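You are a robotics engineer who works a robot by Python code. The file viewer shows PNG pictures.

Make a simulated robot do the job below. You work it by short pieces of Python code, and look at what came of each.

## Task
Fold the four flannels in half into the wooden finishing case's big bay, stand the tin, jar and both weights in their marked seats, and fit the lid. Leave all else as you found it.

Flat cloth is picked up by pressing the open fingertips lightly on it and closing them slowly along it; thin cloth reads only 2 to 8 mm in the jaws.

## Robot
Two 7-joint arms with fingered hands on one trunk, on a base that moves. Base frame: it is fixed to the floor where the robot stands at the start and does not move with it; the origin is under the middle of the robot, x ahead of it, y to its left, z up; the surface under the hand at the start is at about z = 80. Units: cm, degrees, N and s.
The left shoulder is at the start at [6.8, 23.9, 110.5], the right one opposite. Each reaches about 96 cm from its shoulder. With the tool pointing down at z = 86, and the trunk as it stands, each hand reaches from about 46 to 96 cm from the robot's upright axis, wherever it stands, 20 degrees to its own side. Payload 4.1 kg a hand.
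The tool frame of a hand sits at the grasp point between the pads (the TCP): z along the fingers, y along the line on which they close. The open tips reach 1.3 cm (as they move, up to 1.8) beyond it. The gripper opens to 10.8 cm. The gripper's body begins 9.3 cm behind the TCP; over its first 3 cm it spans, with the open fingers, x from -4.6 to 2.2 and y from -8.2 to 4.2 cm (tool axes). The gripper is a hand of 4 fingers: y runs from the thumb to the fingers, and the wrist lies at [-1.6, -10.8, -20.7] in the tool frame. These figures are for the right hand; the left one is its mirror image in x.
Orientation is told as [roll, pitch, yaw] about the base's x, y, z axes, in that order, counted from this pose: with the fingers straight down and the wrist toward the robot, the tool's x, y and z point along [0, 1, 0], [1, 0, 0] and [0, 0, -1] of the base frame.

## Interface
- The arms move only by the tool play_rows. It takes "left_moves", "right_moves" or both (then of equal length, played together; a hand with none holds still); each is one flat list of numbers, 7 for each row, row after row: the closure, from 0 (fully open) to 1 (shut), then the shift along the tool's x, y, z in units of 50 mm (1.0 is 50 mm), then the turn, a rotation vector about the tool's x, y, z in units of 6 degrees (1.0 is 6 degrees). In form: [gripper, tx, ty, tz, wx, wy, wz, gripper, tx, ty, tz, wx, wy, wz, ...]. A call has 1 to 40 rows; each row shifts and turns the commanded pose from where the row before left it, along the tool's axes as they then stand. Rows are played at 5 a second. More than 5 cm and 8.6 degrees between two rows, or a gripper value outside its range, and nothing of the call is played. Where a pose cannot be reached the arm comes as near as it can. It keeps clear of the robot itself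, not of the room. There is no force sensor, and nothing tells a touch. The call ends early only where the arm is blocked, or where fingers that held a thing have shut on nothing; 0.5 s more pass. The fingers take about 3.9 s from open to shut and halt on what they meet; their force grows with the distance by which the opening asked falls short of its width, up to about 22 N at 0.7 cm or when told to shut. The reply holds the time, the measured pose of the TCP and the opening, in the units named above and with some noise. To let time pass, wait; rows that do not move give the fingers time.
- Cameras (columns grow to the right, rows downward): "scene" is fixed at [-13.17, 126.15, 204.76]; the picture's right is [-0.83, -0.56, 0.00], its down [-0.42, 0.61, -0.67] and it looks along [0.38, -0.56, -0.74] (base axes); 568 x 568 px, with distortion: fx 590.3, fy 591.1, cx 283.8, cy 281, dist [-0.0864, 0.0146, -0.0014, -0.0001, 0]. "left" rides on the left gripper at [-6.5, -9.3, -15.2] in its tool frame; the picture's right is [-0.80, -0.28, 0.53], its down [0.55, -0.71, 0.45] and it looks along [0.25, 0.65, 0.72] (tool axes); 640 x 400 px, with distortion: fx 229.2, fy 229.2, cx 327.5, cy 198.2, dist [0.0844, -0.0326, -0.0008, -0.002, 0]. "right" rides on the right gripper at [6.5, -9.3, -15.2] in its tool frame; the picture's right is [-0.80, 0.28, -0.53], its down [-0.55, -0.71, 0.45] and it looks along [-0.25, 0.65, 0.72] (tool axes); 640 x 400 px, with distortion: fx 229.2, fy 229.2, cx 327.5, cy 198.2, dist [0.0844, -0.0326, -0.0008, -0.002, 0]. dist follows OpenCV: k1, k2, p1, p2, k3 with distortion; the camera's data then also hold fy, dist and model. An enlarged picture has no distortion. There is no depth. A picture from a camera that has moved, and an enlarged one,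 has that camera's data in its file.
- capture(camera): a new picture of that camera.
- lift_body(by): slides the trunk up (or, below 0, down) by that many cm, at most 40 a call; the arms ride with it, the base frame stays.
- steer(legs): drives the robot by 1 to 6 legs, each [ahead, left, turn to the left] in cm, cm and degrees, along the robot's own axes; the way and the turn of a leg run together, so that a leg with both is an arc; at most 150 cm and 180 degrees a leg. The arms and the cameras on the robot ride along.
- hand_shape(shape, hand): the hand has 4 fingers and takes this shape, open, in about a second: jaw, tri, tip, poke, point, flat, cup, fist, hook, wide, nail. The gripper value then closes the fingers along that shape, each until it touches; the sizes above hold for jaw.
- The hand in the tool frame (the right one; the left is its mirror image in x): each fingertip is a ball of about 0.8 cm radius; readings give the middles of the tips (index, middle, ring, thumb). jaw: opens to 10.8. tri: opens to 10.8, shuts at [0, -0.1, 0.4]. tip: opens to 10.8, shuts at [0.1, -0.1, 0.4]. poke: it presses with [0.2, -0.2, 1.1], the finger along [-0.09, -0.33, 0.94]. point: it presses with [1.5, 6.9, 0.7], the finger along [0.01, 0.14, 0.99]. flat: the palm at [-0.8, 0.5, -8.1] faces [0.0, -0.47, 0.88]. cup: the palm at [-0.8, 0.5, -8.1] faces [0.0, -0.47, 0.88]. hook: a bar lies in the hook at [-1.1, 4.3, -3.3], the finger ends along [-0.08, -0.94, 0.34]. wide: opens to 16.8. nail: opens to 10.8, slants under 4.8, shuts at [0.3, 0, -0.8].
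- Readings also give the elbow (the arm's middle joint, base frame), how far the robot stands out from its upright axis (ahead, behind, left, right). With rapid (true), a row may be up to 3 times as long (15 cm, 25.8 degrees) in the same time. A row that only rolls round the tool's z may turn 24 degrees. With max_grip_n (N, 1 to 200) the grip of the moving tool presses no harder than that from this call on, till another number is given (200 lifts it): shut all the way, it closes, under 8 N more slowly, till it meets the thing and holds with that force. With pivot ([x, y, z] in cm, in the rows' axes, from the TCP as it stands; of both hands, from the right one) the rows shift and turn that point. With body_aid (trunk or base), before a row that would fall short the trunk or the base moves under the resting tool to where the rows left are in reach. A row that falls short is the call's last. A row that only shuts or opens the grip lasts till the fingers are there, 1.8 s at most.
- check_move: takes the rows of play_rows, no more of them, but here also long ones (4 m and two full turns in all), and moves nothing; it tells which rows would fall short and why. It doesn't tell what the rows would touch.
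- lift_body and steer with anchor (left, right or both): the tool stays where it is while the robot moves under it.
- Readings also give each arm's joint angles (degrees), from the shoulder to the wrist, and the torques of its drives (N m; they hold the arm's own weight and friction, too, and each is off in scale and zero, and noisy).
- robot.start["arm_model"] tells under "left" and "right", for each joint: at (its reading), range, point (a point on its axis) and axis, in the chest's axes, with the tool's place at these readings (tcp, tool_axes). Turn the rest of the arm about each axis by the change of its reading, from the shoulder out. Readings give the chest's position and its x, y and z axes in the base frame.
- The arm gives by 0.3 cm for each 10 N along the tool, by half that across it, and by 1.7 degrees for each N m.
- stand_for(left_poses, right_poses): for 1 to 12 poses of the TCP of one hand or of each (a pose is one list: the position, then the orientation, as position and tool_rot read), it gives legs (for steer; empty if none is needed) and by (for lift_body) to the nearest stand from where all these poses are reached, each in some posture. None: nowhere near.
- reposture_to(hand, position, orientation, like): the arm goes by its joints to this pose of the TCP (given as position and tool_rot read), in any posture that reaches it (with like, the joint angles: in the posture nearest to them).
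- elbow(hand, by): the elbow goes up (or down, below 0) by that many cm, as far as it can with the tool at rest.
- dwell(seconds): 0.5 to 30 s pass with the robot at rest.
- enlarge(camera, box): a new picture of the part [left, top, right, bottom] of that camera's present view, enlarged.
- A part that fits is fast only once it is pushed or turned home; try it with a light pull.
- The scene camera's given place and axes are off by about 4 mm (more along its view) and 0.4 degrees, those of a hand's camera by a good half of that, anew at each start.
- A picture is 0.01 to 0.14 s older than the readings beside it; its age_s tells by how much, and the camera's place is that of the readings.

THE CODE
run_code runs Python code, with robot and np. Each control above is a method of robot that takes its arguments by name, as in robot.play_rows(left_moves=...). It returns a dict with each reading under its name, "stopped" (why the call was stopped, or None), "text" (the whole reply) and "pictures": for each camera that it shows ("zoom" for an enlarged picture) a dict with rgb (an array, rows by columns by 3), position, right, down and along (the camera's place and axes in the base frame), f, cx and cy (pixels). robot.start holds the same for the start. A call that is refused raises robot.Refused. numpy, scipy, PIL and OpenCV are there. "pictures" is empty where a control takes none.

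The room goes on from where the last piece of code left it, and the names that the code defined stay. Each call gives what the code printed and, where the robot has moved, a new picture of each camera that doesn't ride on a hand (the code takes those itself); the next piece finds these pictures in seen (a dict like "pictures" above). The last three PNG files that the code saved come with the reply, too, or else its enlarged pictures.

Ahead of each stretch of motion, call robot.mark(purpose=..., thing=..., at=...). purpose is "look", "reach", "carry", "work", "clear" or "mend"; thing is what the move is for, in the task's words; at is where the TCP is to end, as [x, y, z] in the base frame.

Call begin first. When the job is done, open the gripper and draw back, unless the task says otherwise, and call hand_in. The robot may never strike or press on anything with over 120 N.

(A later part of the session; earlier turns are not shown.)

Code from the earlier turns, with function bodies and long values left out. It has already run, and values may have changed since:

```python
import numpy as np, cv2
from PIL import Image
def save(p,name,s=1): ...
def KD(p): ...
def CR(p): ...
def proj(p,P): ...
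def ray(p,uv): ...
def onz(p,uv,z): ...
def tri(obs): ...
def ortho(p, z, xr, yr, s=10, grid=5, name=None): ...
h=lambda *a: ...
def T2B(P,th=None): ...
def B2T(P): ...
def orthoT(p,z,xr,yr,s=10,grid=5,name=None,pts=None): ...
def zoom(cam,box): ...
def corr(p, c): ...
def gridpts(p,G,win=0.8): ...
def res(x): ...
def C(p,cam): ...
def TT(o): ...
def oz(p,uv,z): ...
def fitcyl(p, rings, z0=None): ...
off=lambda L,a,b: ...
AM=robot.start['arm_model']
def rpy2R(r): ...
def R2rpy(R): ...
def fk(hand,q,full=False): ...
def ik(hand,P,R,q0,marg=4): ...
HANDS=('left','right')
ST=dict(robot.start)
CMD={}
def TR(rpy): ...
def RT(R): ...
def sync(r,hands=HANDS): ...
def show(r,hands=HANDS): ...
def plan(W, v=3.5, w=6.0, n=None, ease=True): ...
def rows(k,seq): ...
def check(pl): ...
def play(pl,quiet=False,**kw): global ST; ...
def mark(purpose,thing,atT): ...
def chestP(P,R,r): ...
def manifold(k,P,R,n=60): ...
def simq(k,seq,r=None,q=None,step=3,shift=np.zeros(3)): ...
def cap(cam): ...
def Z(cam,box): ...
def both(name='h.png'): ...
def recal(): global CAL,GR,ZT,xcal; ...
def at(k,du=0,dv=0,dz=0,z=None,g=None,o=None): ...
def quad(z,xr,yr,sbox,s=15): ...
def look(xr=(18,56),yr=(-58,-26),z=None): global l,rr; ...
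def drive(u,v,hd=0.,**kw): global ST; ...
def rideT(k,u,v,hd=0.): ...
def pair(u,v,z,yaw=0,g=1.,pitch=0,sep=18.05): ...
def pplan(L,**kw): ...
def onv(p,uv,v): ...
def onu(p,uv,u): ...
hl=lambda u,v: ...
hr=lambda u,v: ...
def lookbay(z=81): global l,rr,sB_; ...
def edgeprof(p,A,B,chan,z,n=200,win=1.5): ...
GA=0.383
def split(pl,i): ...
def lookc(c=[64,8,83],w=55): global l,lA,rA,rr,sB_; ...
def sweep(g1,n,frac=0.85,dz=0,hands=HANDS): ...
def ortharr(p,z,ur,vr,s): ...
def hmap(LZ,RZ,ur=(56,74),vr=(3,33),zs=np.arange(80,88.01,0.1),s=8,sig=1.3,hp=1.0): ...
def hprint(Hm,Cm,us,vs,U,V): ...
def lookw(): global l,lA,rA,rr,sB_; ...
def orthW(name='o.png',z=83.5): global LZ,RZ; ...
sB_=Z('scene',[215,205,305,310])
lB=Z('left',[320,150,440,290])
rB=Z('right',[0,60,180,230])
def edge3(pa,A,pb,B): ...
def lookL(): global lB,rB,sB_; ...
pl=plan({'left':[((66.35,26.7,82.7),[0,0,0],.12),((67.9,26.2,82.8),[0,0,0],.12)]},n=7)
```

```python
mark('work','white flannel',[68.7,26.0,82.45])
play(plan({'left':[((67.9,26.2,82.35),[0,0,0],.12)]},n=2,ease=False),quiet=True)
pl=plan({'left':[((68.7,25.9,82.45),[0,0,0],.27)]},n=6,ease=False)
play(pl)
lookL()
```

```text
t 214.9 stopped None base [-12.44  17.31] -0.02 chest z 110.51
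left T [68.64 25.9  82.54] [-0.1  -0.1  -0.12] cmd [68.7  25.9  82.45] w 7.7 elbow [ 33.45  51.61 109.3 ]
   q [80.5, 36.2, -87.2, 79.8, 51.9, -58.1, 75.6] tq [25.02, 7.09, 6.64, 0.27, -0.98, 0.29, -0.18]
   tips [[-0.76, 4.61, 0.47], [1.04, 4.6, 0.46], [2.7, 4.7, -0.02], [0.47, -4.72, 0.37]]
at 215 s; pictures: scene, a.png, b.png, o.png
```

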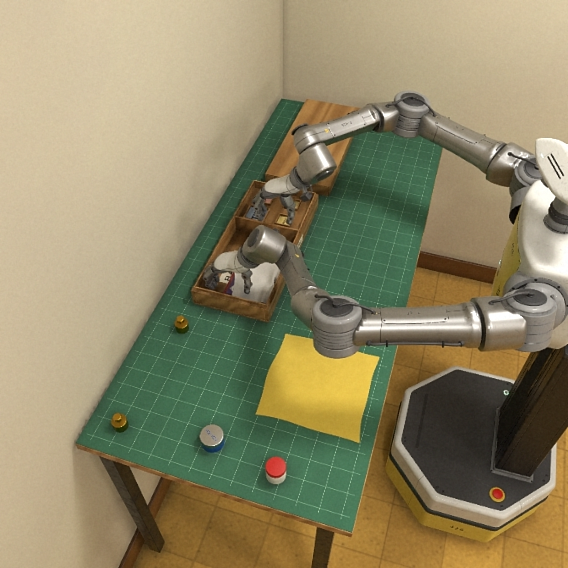

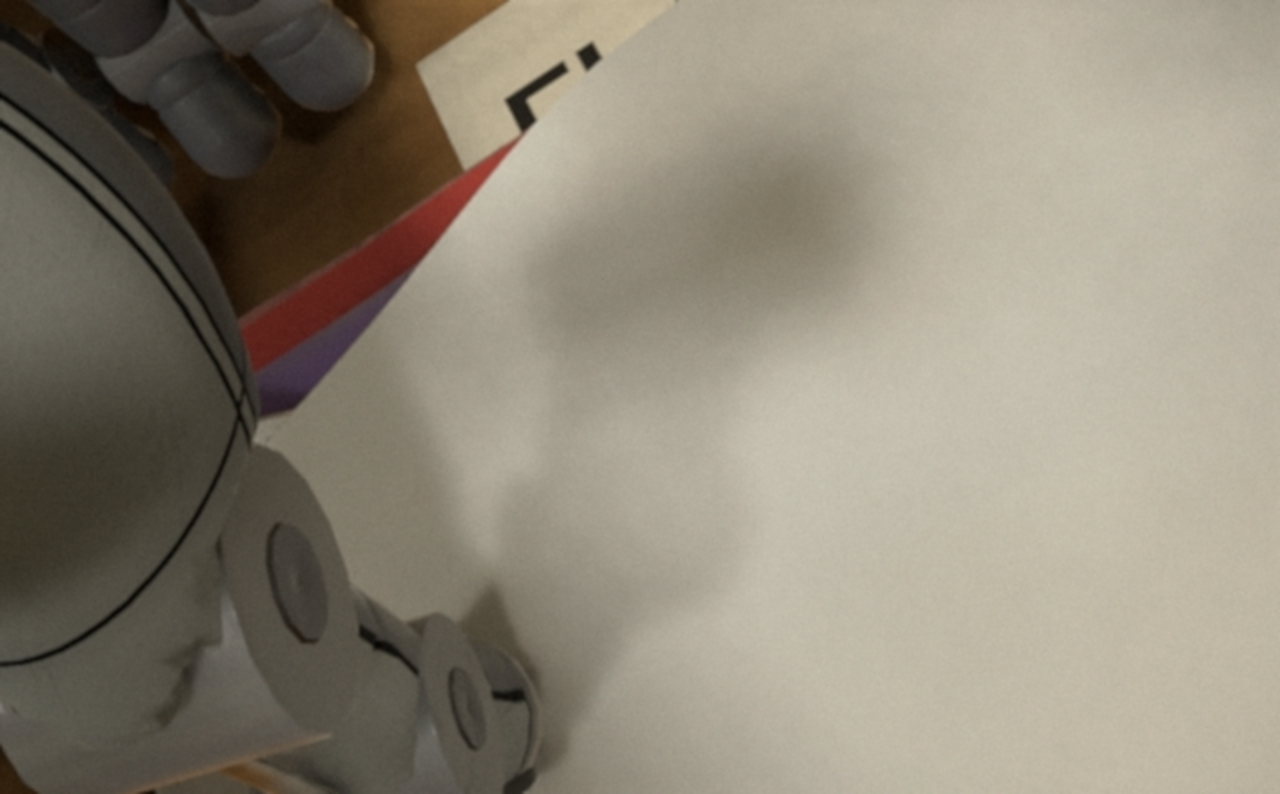

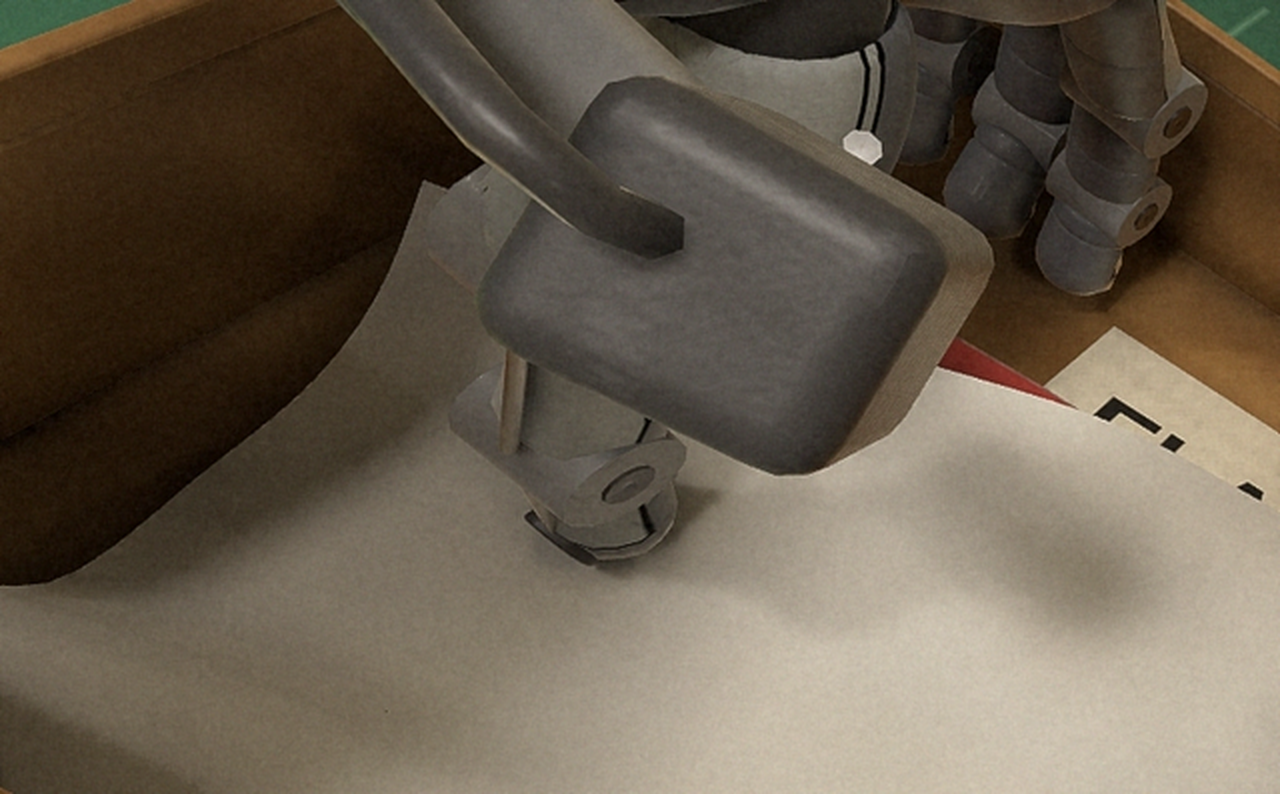

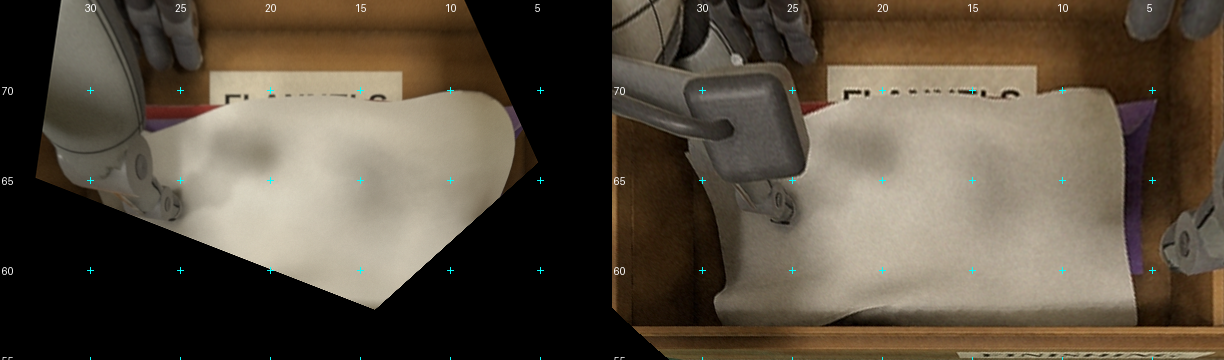

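```python
mark('work','white flannel',[68.9,24.6,82.35])
pl=plan({'left':[((68.9,24.6,82.35),[0,0,0],.27)]},n=5,ease=False)
play(pl)
lookL();save(sB_,'a.png',2)
```

```text
t 216.5 stopped None base [-12.45  17.32] -0.02 chest z 110.51
left T [68.85 24.51 82.45] [-0.1  -0.2  -0.12] cmd [68.9  24.6  82.35] w 7.78 elbow [ 33.72  50.39 109.11]
   q [80.7, 34.3, -87.1, 78.2, 52.0, -58.5, 75.7] tq [24.6, 7.12, 6.6, 0.54, -1.05, 0.34, -0.09]
   tips [[-0.76, 4.61, 0.47], [0.97, 4.72, 0.33], [2.75, 4.81, -0.02], [0.45, -4.71, 0.28]]
at 217 s; pictures: scene, b.png, o.png, a.png
```

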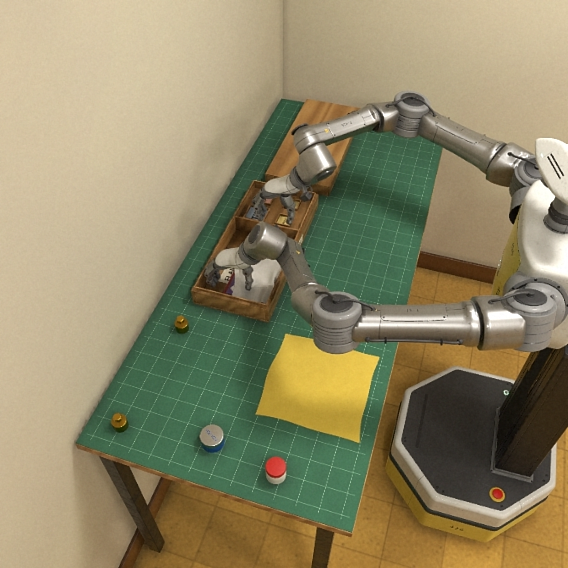

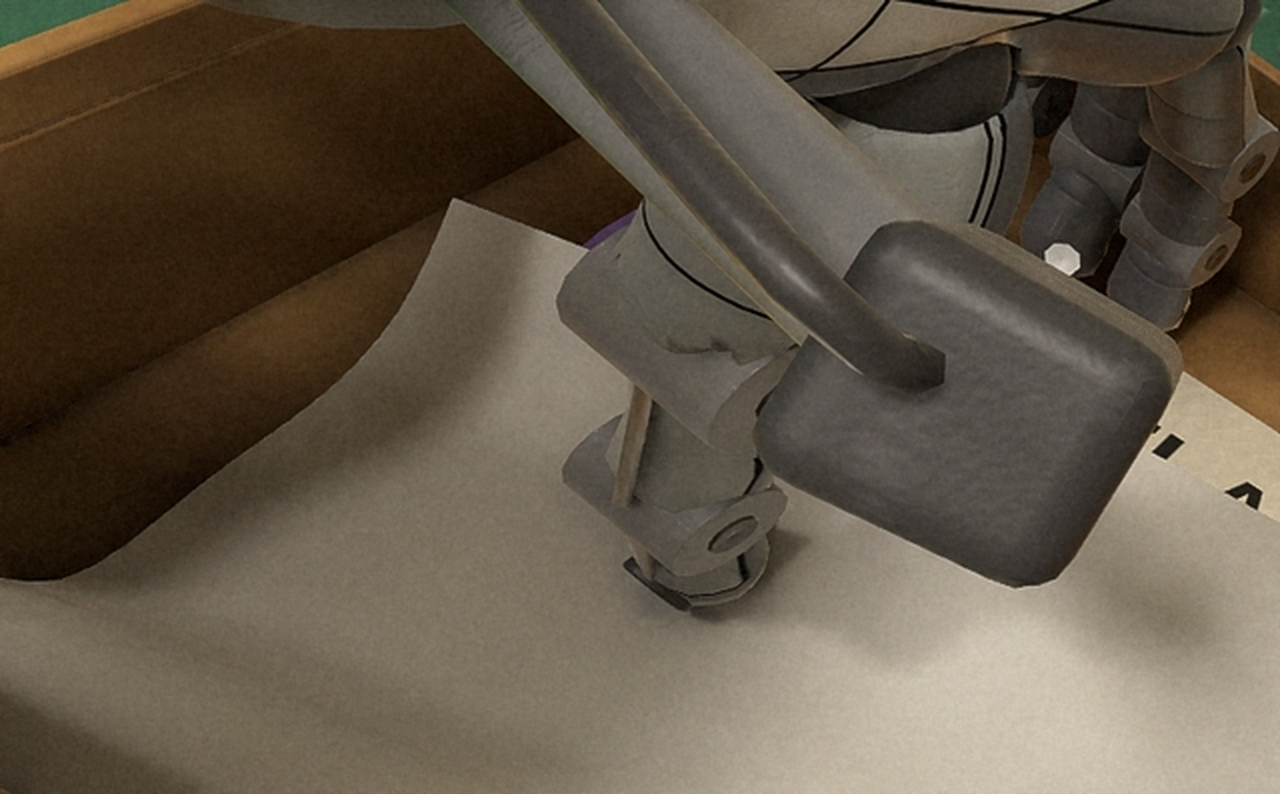

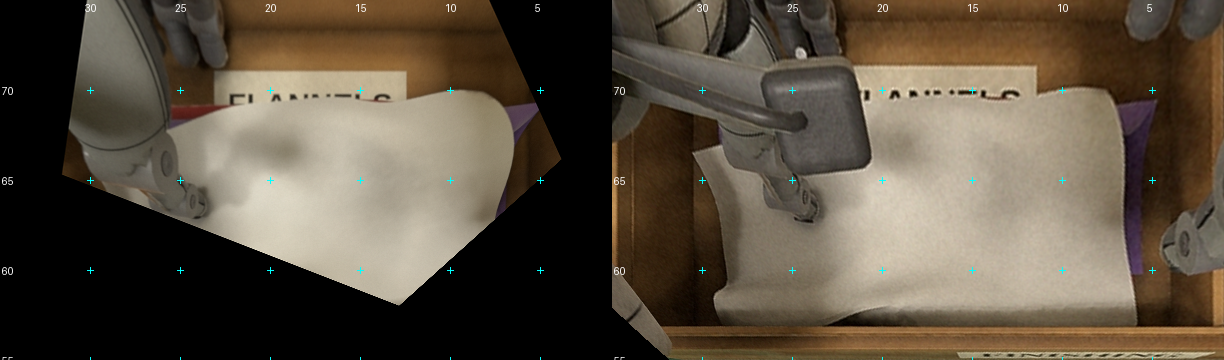

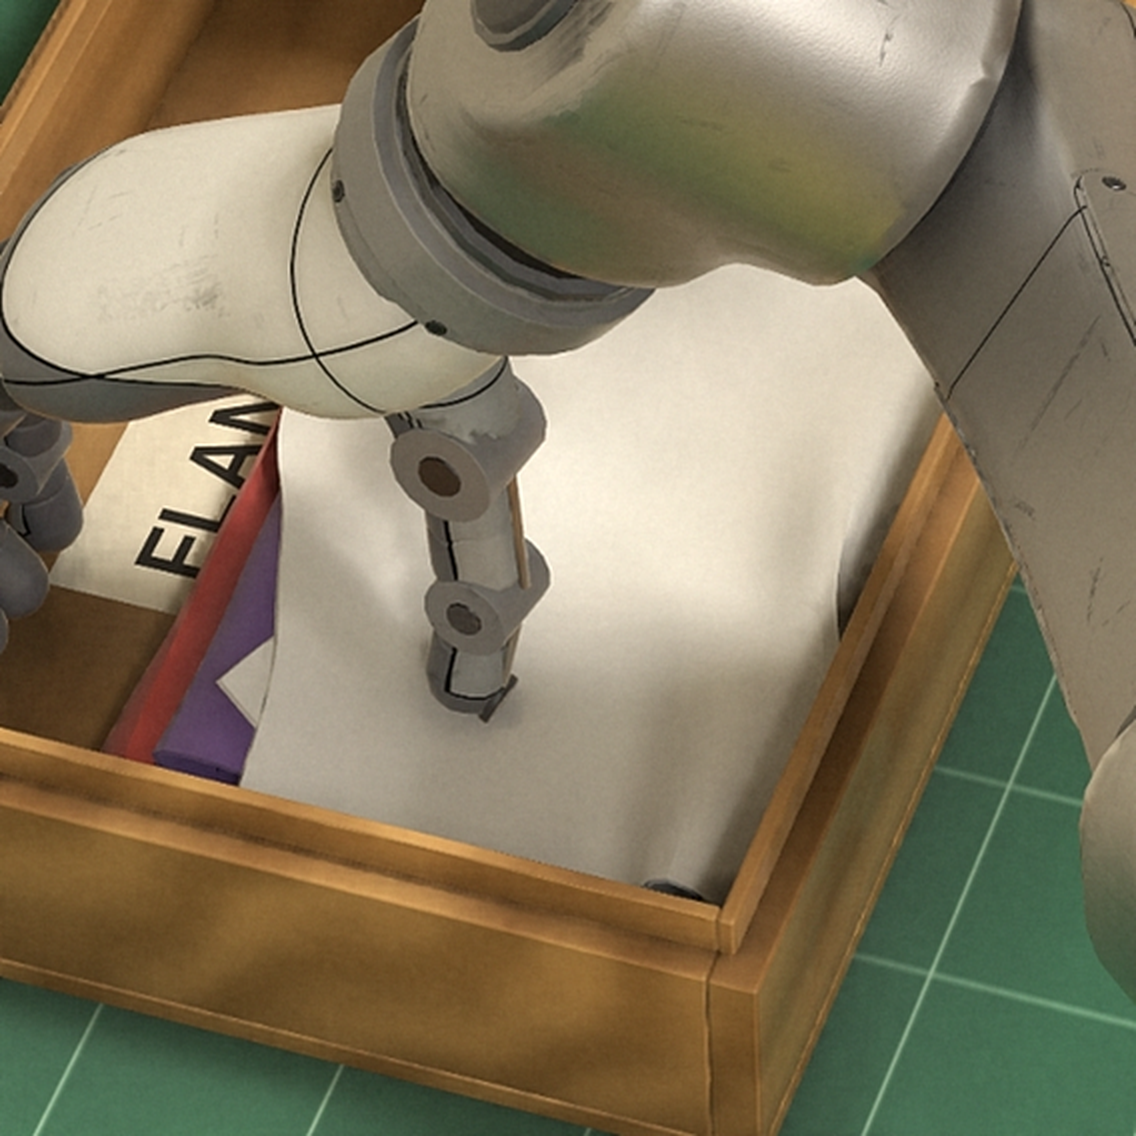

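```python
mark('clear','white flannel',[58,26.6,94])
pl=plan({'left':[((68.7,24.7,86.0),[0,0,0],.27),((67,25.3,90.5),[0,0,0],.3),((58,26.6,94),[0,-1,0],GA)],
 'right':[((61.8,7.5,93.3),[0,-1,0],.4),((61,7.7,93.5),[0,-1,0],.39),((58,8.0,94),[0,-1,0],GA)]},n=9)
play(pl)
Image.fromarray(orthW()).save('o.png')
lB=Z('left',[310,170,470,300]);save(lB,'a.png',2)
rA=Z('right',[10,80,210,205]);save(rA,'b.png',2)
```

```text
t 218.8 stopped None base [-12.44  17.31] -0.02 chest z 110.51
left T [57.91 26.61 94.13] [-0.2  -0.9  -0.02] cmd [58.  26.6 94. ] w 6.61 elbow [ 30.39  58.65 116.9 ]
   q [87.3, 50.6, -82.9, 110.0, 54.9, -73.1, 86.1] tq [22.38, 6.33, 7.41, 0.11, -1.1, 0.14, -0.18]
   tips [[-0.86, 4.13, 0.33], [1.06, 4.19, 0.42], [2.77, 4.13, 0.03], [0.35, -4.15, 0.31]]
right T [57.85  8.14 94.1 ] [-0.   -1.2  -0.02] cmd [58.  8. 94.] w 6.64 elbow [ 30.7  -22.99 116.4 ]
   q [86.1, 48.6, -70.3, 89.7, -118.0, 73.6, -117.2] tq [21.93, 7.27, 9.7, -2.23, 0.21, -0.16, -0.34]
   tips [[0.87, 4.0, 0.45], [-0.99, 4.11, 0.4], [-2.7, 4.08, 0.03], [-0.35, -4.11, 0.34]]
at 219 s; pictures: scene, o.png, a.png, b.png
```

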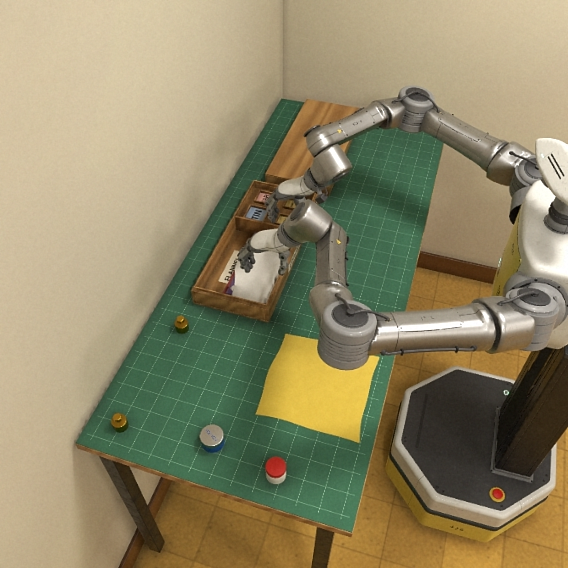

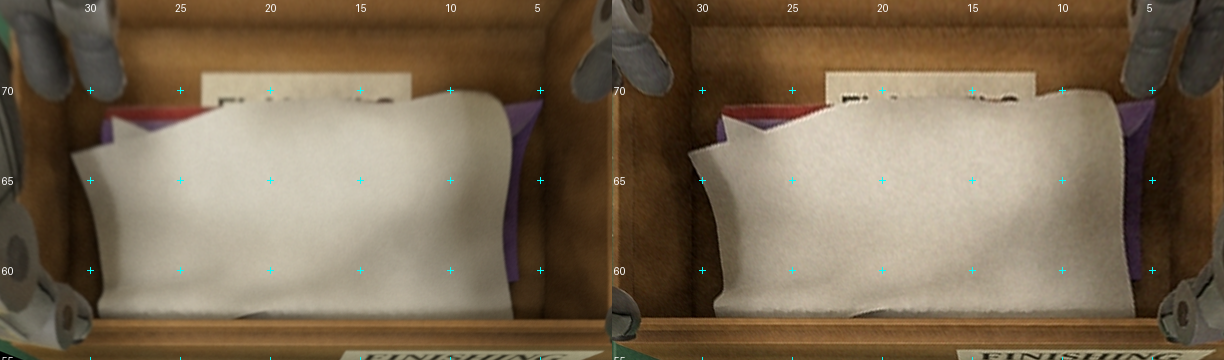

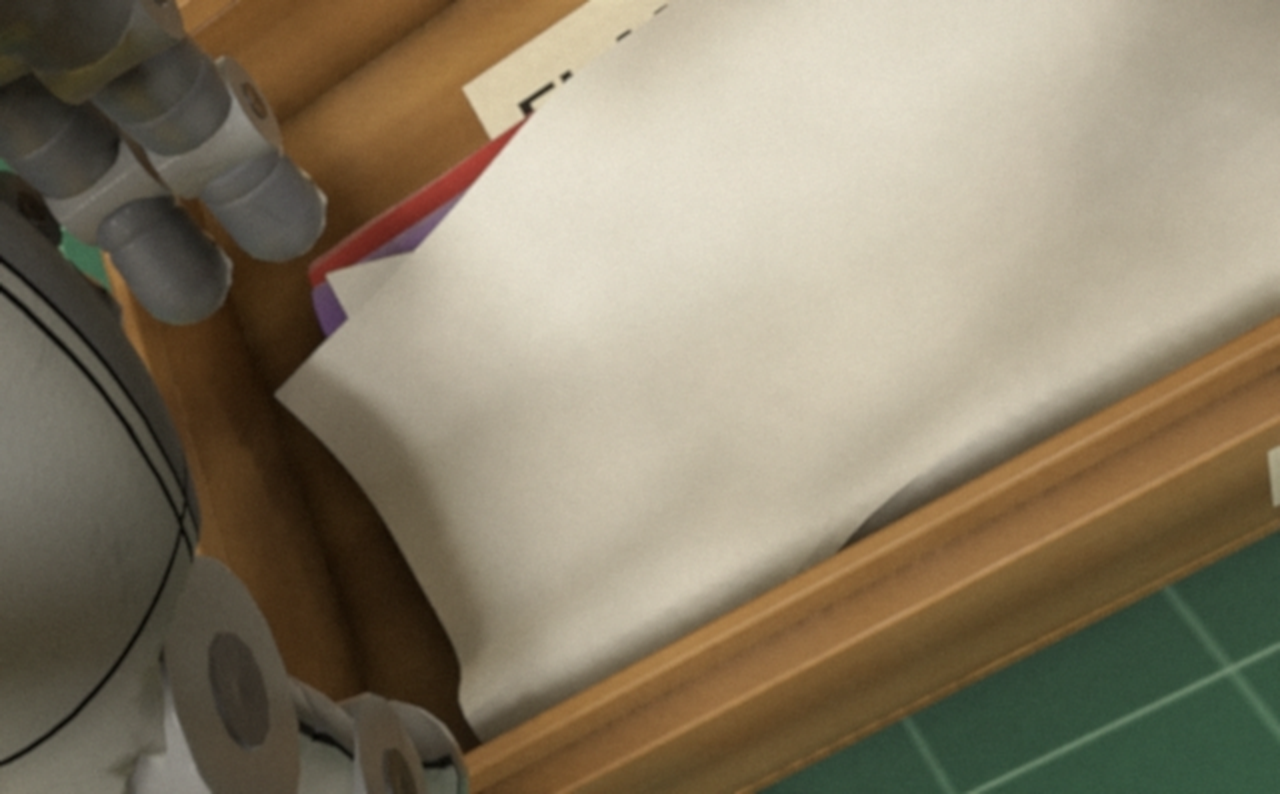

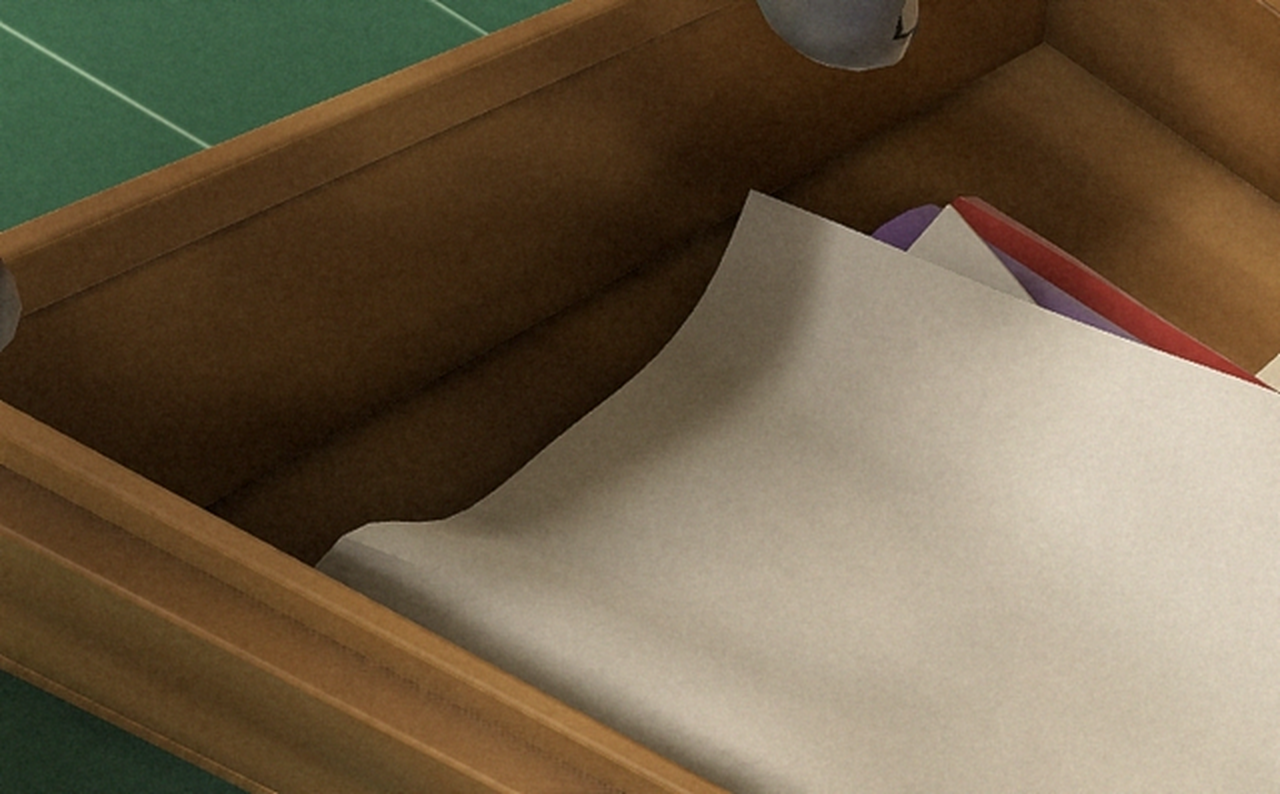

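```python
a_,b_=TT([(lB,h(275,395)),(rA,h(751,190))]),TT([(lB,h(326,275)),(rA,h(948,204))]);print(a_,b_,np.linalg.norm(a_[0]-b_[0]))
mark('reach','yellow flannel',[37.0,47.8,88])
r=drive(-12.45,47.8)
for k in HANDS: CMD[k][2]=GA
pl=pplan([pair(48,47.8,92.5,.4,GA,-1,18.4),pair(37.0,47.8,88,.8,GA,-1,18.2)])
print(check(pl)['text'][:30])
play(pl)
look((20,54),(31,65))
```

```text
(array([67.25, 31.5 , 82.34]), [0.06, 0.06]) (array([68.21, 28.63, 83.91]), [0.06, 0.06]) 3.4093107807883944
t 221.2 stopped None base [-12.15  48.24] -0.92 chest z 110.51
left T [58.31 56.22 94.09] [-0.2  -0.8  -0.92] cmd [58.31 56.22 94.09] w 6.61 elbow [ 31.29  88.59 116.9 ]
   q [87.3, 50.6, -82.9, 110.0, 55.1, -73.1, 86.0] tq [21.69, 6.92, 7.5, 0.35, -1.12, 0.26, -0.15]
   tips [[-0.86, 4.13, 0.33], [1.06, 4.19, 0.42], [2.77, 4.13, 0.03], [0.35, -4.15, 0.31]]
right T [57.97 37.76 94.12] [ 0.   -1.2  -0.92] cmd [57.97 37.76 94.12] w 6.64 elbow [ 30.36   7.   116.5 ]
   q [86.2, 48.6, -70.3, 89.7, -117.9, 73.7, -117.2] tq [22.49, 7.95, 10.49, -2.86, 0.01, -0.15, -0.08]
   tips [[0.87, 4.0, 0.45], [-0.99, 4.11, 0.4], [-2.7, 4.08, 0.03], [-0.35, -4.11, 0.34]]
left hand would fall short: row 9 (row 9: joint 4, 6 at its end (1 is at the shoulder); short by 0.8 cm and 0.0 degrees; another posture of the arm reaches the last pose; with body_aid the robot looks for a place from which the rows are in reach)
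left fingertips at the last pose, as now bent (base frame): [[23.7, 65.3, 87.7], [23.2, 67.1, 87.7], [22.7, 68.8, 88.1], [15.5, 64.1, 87.6]]
right fingertips at the last pose, as now bent (base frame): [[28.4, 49.5, 87.6], [29.1, 47.7, 87.6], [29.6, 46.0, 88.0], [21.1, 45.9, 87.6]]
left hand would fall short: ro
t 223.8 stopped None base [-12.14  48.25] -0.92 chest z 110.53
left T [37.65 56.82 88.14] [ 0.2  -1.2   0.58] cmd [36.87 56.9  88.  ] w 6.61 elbow [26.61 89.32 94.6 ]
   q [51.4, 40.1, -58.1, 144.4, 31.5, -115.5, 90.1] tq [16.44, 5.28, 4.87, 3.08, -1.12, 0.06, -0.13]
   tips [[-0.86, 4.13, 0.33], [1.06, 4.06, 0.39], [2.77, 4.13, 0.03], [0.35, -4.15, 0.31]]
right T [37.12 38.57 87.94] [-0.1  -0.9   0.68] cmd [37.13 38.7  88.  ] w 6.64 elbow [ 29.05   4.26 114.6 ]
   q [82.0, 52.2, -73.1, 129.4, -126.5, 88.5, -86.4] tq [17.95, 6.37, 8.83, -1.37, -0.12, 0.15, -0.17]
   tips [[0.87, 4.0, 0.45], [-0.99, 4.11, 0.4], [-2.7, 4.08, 0.03], [-0.35, -4.11, 0.34]]
at 224 s; pictures: scene, o.png, a.png, h.png
```

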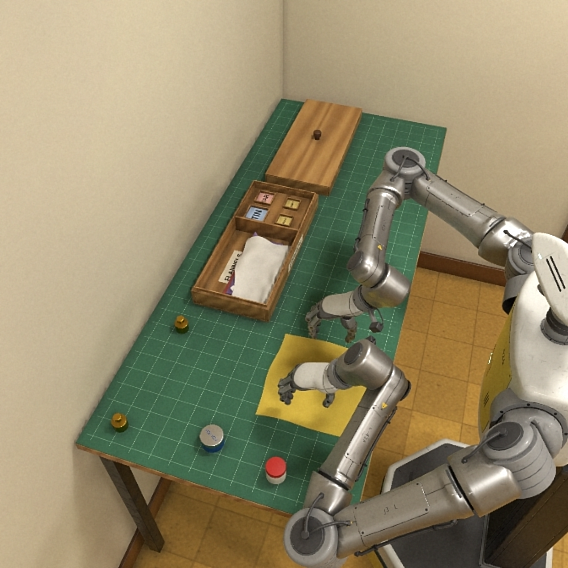

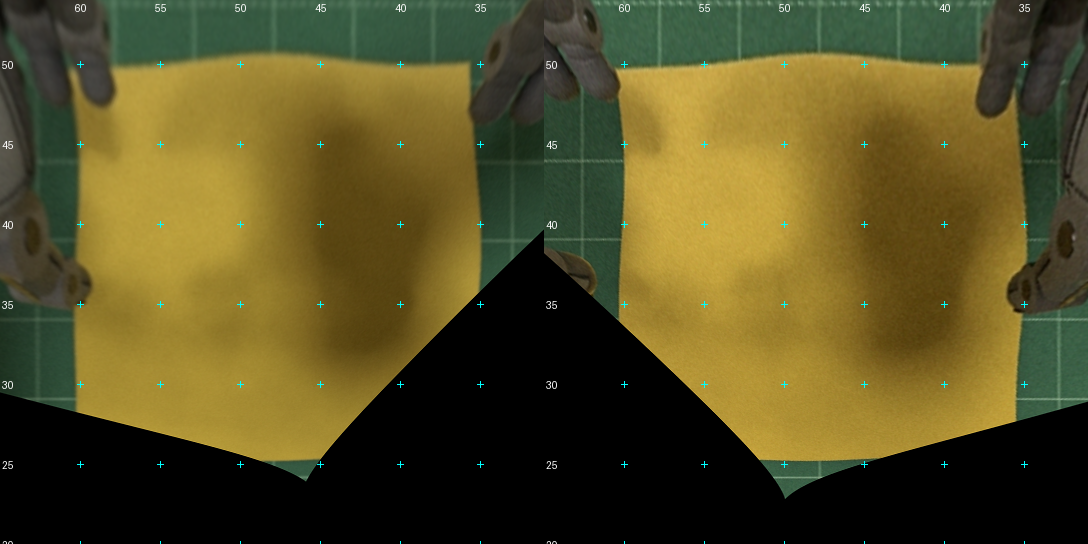

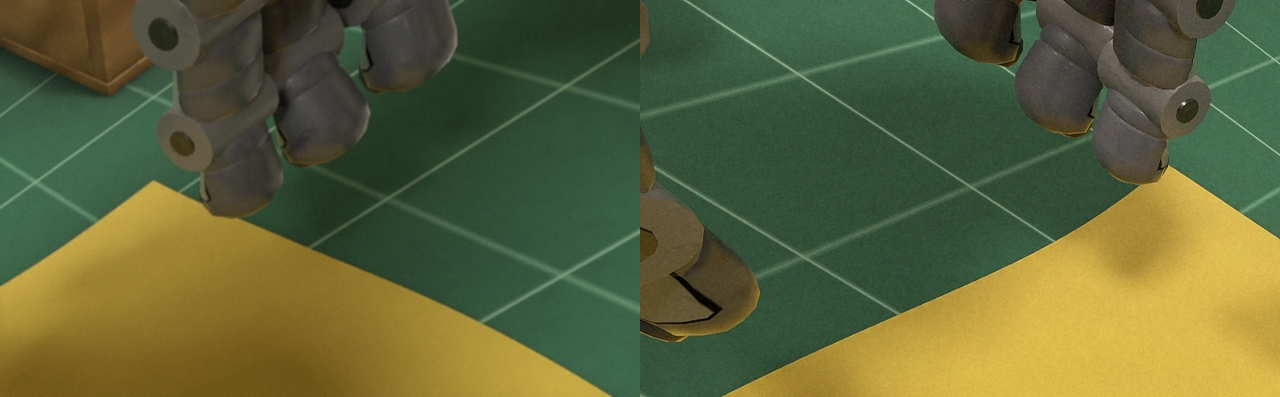

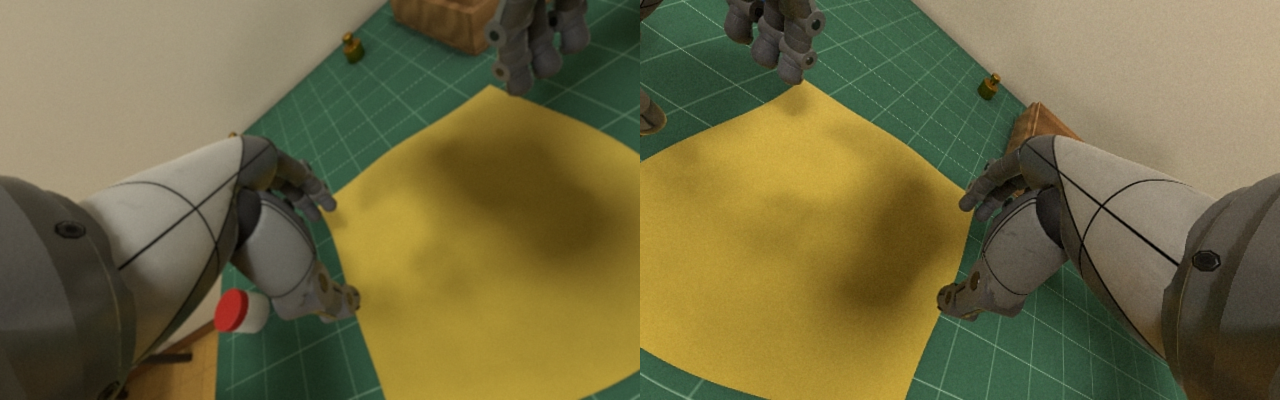

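```python
print(AM['left']['range'])
for z in (88,81.2):
  for u_ in (37.,):
    P,R=chestP(T2B([u_,56.9,z]),TR([0,-1,.8]),ST)
    out=manifold('left',P,R,120)
    out=[o for o in out if abs(o[0][4]-45)<70 and o[0][5]<0]
    out.sort(key=lambda o:o[1][2])
    print('z',z,'u',u_)
    for q,el,m,j in out[::max(1,len(out)//10)]: print(np.round(q),B2T(np.array(ST['chest axes']).T@el+ST['chest position']).round(1),round(m,1),j)
sync(ST)
for k in HANDS: CMD[k][2]=GA
pl=pplan([pair(37.3,47.7,81.3,.8,GA,-1,18.2)],n=5)
r=check(pl)
```

```text
[[-66.0, 170.0], [-23.0, 147.0], [-147.0, 147.0], [2.0, 144.0], [-164.0, 164.0], [-115.0, 115.0], [-172.0, 172.0]]
z 88 u 37.0
z 81.2 u 37.0
[  15.   -5.  -30.  131.  -20. -113.   24.] [ 7.5 65.8 74.6] 2.0 5
[  34.   32.  -55.  139.   12. -113.   75.] [19.5 86.8 84.3] 2.0 5
[  34.   32.  -55.  139.   12. -113.   75.] [19.5 86.8 84.4] 2.0 5
[  34.   32.  -55.  139.   12. -113.   75.] [19.5 86.8 84.4] 2.0 5
[  37.   34.  -57.  139.   14. -112.   78.] [20.5 88.  85.9] 3.2 5
[  41.   38.  -62.  140.   18. -109.   85.] [22.2 89.6 88.9] 4.1 3
[  46.   42.  -67.  141.   21. -107.   91.] [23.7 90.9 92. ] 3.5 3
[ 63.  50. -86. 142.  26. -97. 108.] [ 27.9  92.4 102.4] 2.0 3
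[ 63.  50. -86. 142.  27. -96. 108.] [ 28.   92.3 102.6] 2.0 3
[  98.   48. -124.  142.   27.  -75.  136.] [ 31.8  85.9 120.8] 2.0 3
[  98.   48. -125.  142.   27.  -75.  136.] [ 31.9  85.6 121.2] 2.0 3
[  99.   47. -125.  142.   27.  -74.  137.] [ 31.9  85.4 121.5] 2.0 3
every row is in reach
left fingertips at the last pose, as now bent (base frame): [[24.0, 65.3, 81.0], [23.4, 67.1, 81.0], [23.0, 68.8, 81.4], [15.8, 64.1, 81.0]]
right fingertips at the last pose, as now bent (base frame): [[28.7, 49.6, 81.0], [29.4, 47.9, 81.0], [29.9, 46.1, 81.4], [21.4, 46.0, 80.9]]
at 224 s; pictures: scene
```

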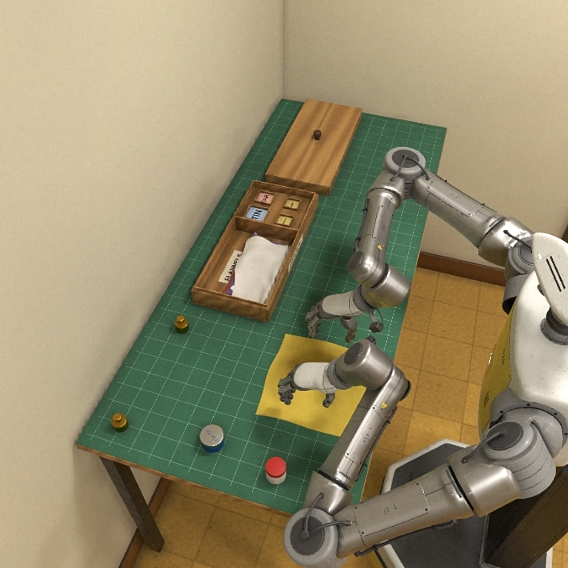

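```python
mark('reach','yellow flannel',[37.3,47.7,88])
r=drive(-16.3,47.8,anchor='both')
for k in HANDS: CMD[k][2]=GA
look((20,54),(31,65))
sY=Z('scene',[245,325,390,450]);save(sY,'a.png',2)
```

```text
t 225.3 stopped None base [-16.27  47.28] -0.12 chest z 110.52
left T [37.9  56.87 88.12] [ 0.3  -0.9   0.98] cmd [37.9  56.87 88.12] w 6.61 elbow [22.56 89.36 95.6 ]
   q [53.0, 40.2, -56.3, 136.9, 32.8, -109.7, 85.3] tq [16.71, 6.16, 5.43, 2.98, -1.17, 0.12, -0.12]
   tips [[-0.86, 4.13, 0.33], [1.06, 4.06, 0.39], [2.77, 4.13, 0.03], [0.35, -4.15, 0.31]]
right T [37.35 38.69 87.91] [-0.1  -0.9   0.58] cmd [37.35 38.69 87.91] w 6.64 elbow [ 25.47   4.15 114.6 ]
   q [81.8, 52.9, -73.2, 122.7, -126.2, 84.5, -91.4] tq [19.48, 7.11, 9.26, -1.22, -0.15, 0.08, -0.12]
   tips [[0.87, 4.0, 0.45], [-0.99, 4.11, 0.4], [-2.7, 4.08, 0.03], [-0.35, -4.11, 0.34]]
at 225 s; pictures: scene, o.png, h.png, a.png
```

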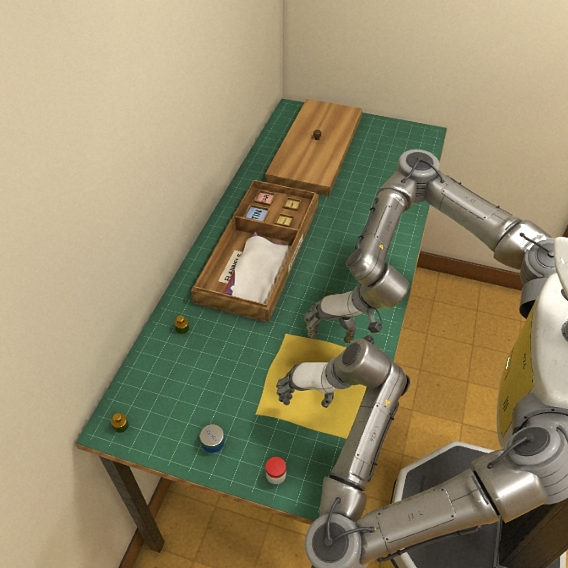

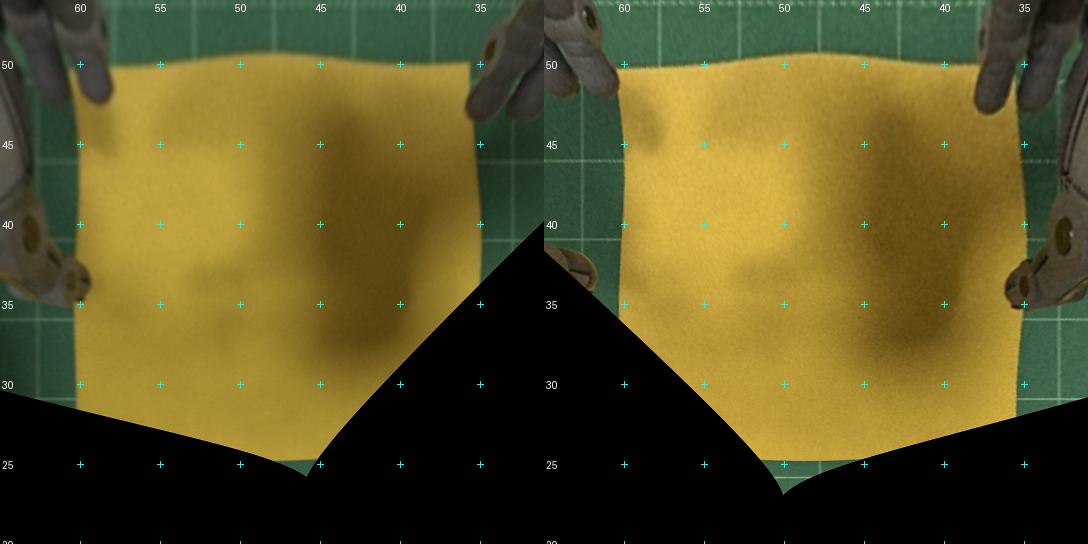

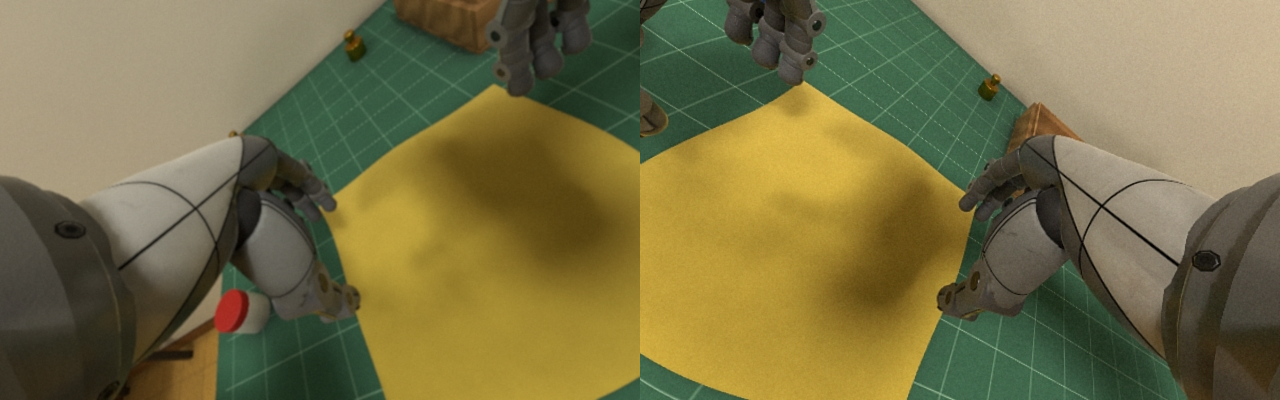

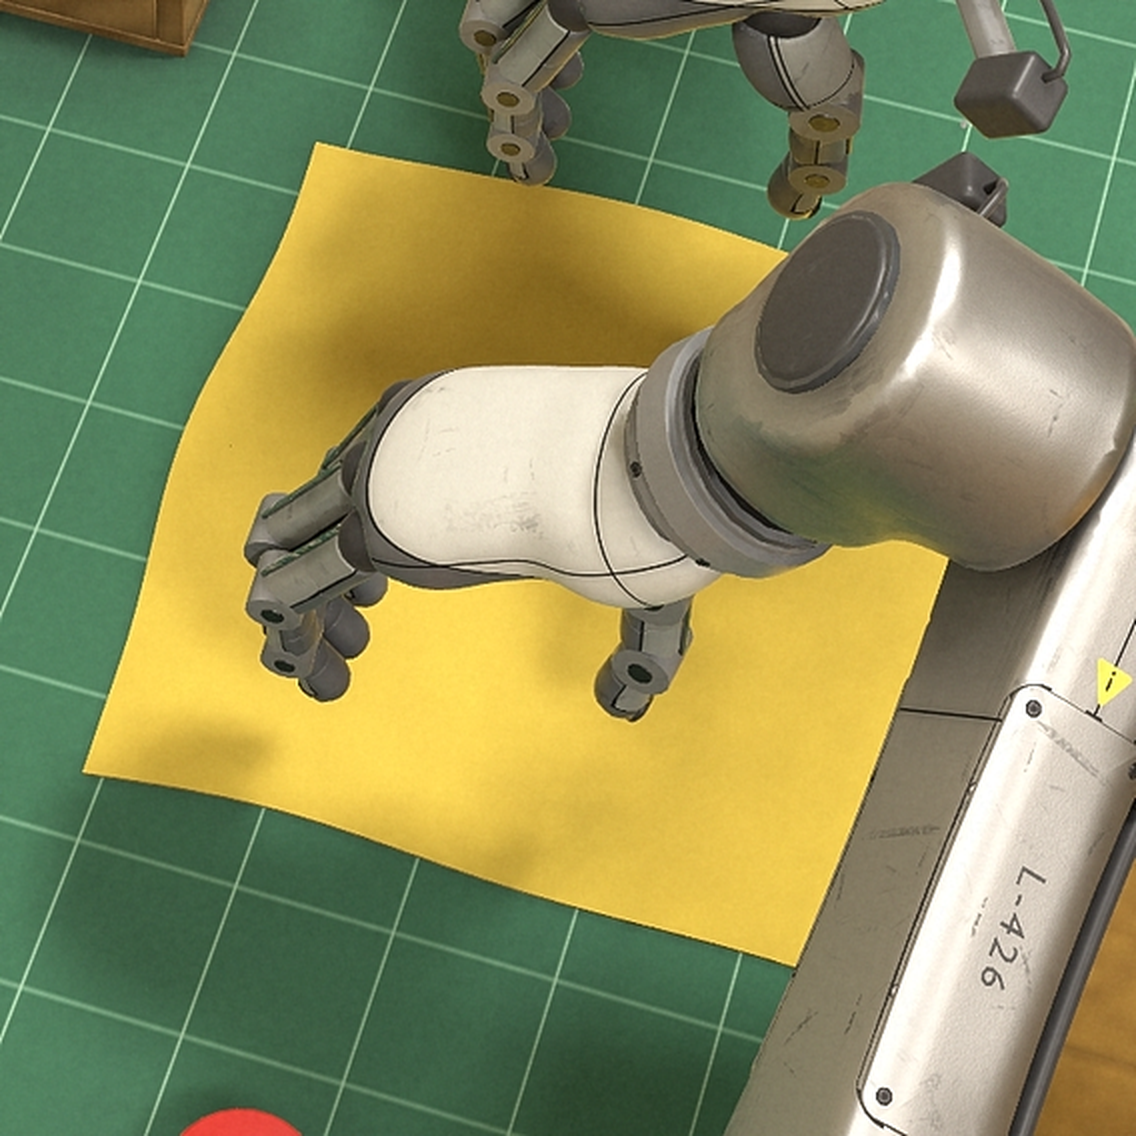

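```python
mark('reach','yellow flannel',[37.15,47.6,81.2])
pl=pplan([pair(37.15,47.6,84,.6,GA,-1,18.2),pair(37.15,47.6,81.2,.6,GA,-1,18.2)],n=7)
r=robot.check_move(**{k+'_moves':rows(k,s) for k,s in pl.items()});assert 'every row' in r['text'],r['text']
play(pl)
look((20,54),(31,65),79.85)
```

```text
t 227.1 stopped None base [-16.26  47.27] -0.12 chest z 110.54
left T [36.98 56.64 81.35] [ 0.1  -1.    0.58] cmd [37.05 56.7  81.2 ] w 6.61 elbow [20.45 90.7  93.4 ]
   q [48.8, 41.5, -65.8, 134.5, 23.6, -101.9, 87.9] tq [15.41, 4.88, 4.89, 3.38, -0.96, 0.3, -0.15]
   tips [[-0.86, 4.13, 0.33], [1.07, 4.23, 0.46], [2.77, 4.13, 0.03], [0.35, -4.15, 0.31]]
right T [37.16 38.46 81.38] [-0.1  -1.    0.68] cmd [37.25 38.5  81.2 ] w 6.61 elbow [ 25.65   4.41 110.4 ]
   q [76.0, 50.4, -77.3, 121.8, -134.9, 82.1, -89.0] tq [18.33, 7.28, 8.07, -0.32, -0.27, 0.05, -0.14]
   tips [[0.87, 4.0, 0.45], [-0.99, 4.11, 0.4], [-2.7, 4.08, 0.03], [-0.35, -4.11, 0.34]]
at 227 s; pictures: scene, o.png, a.png, h.png
```

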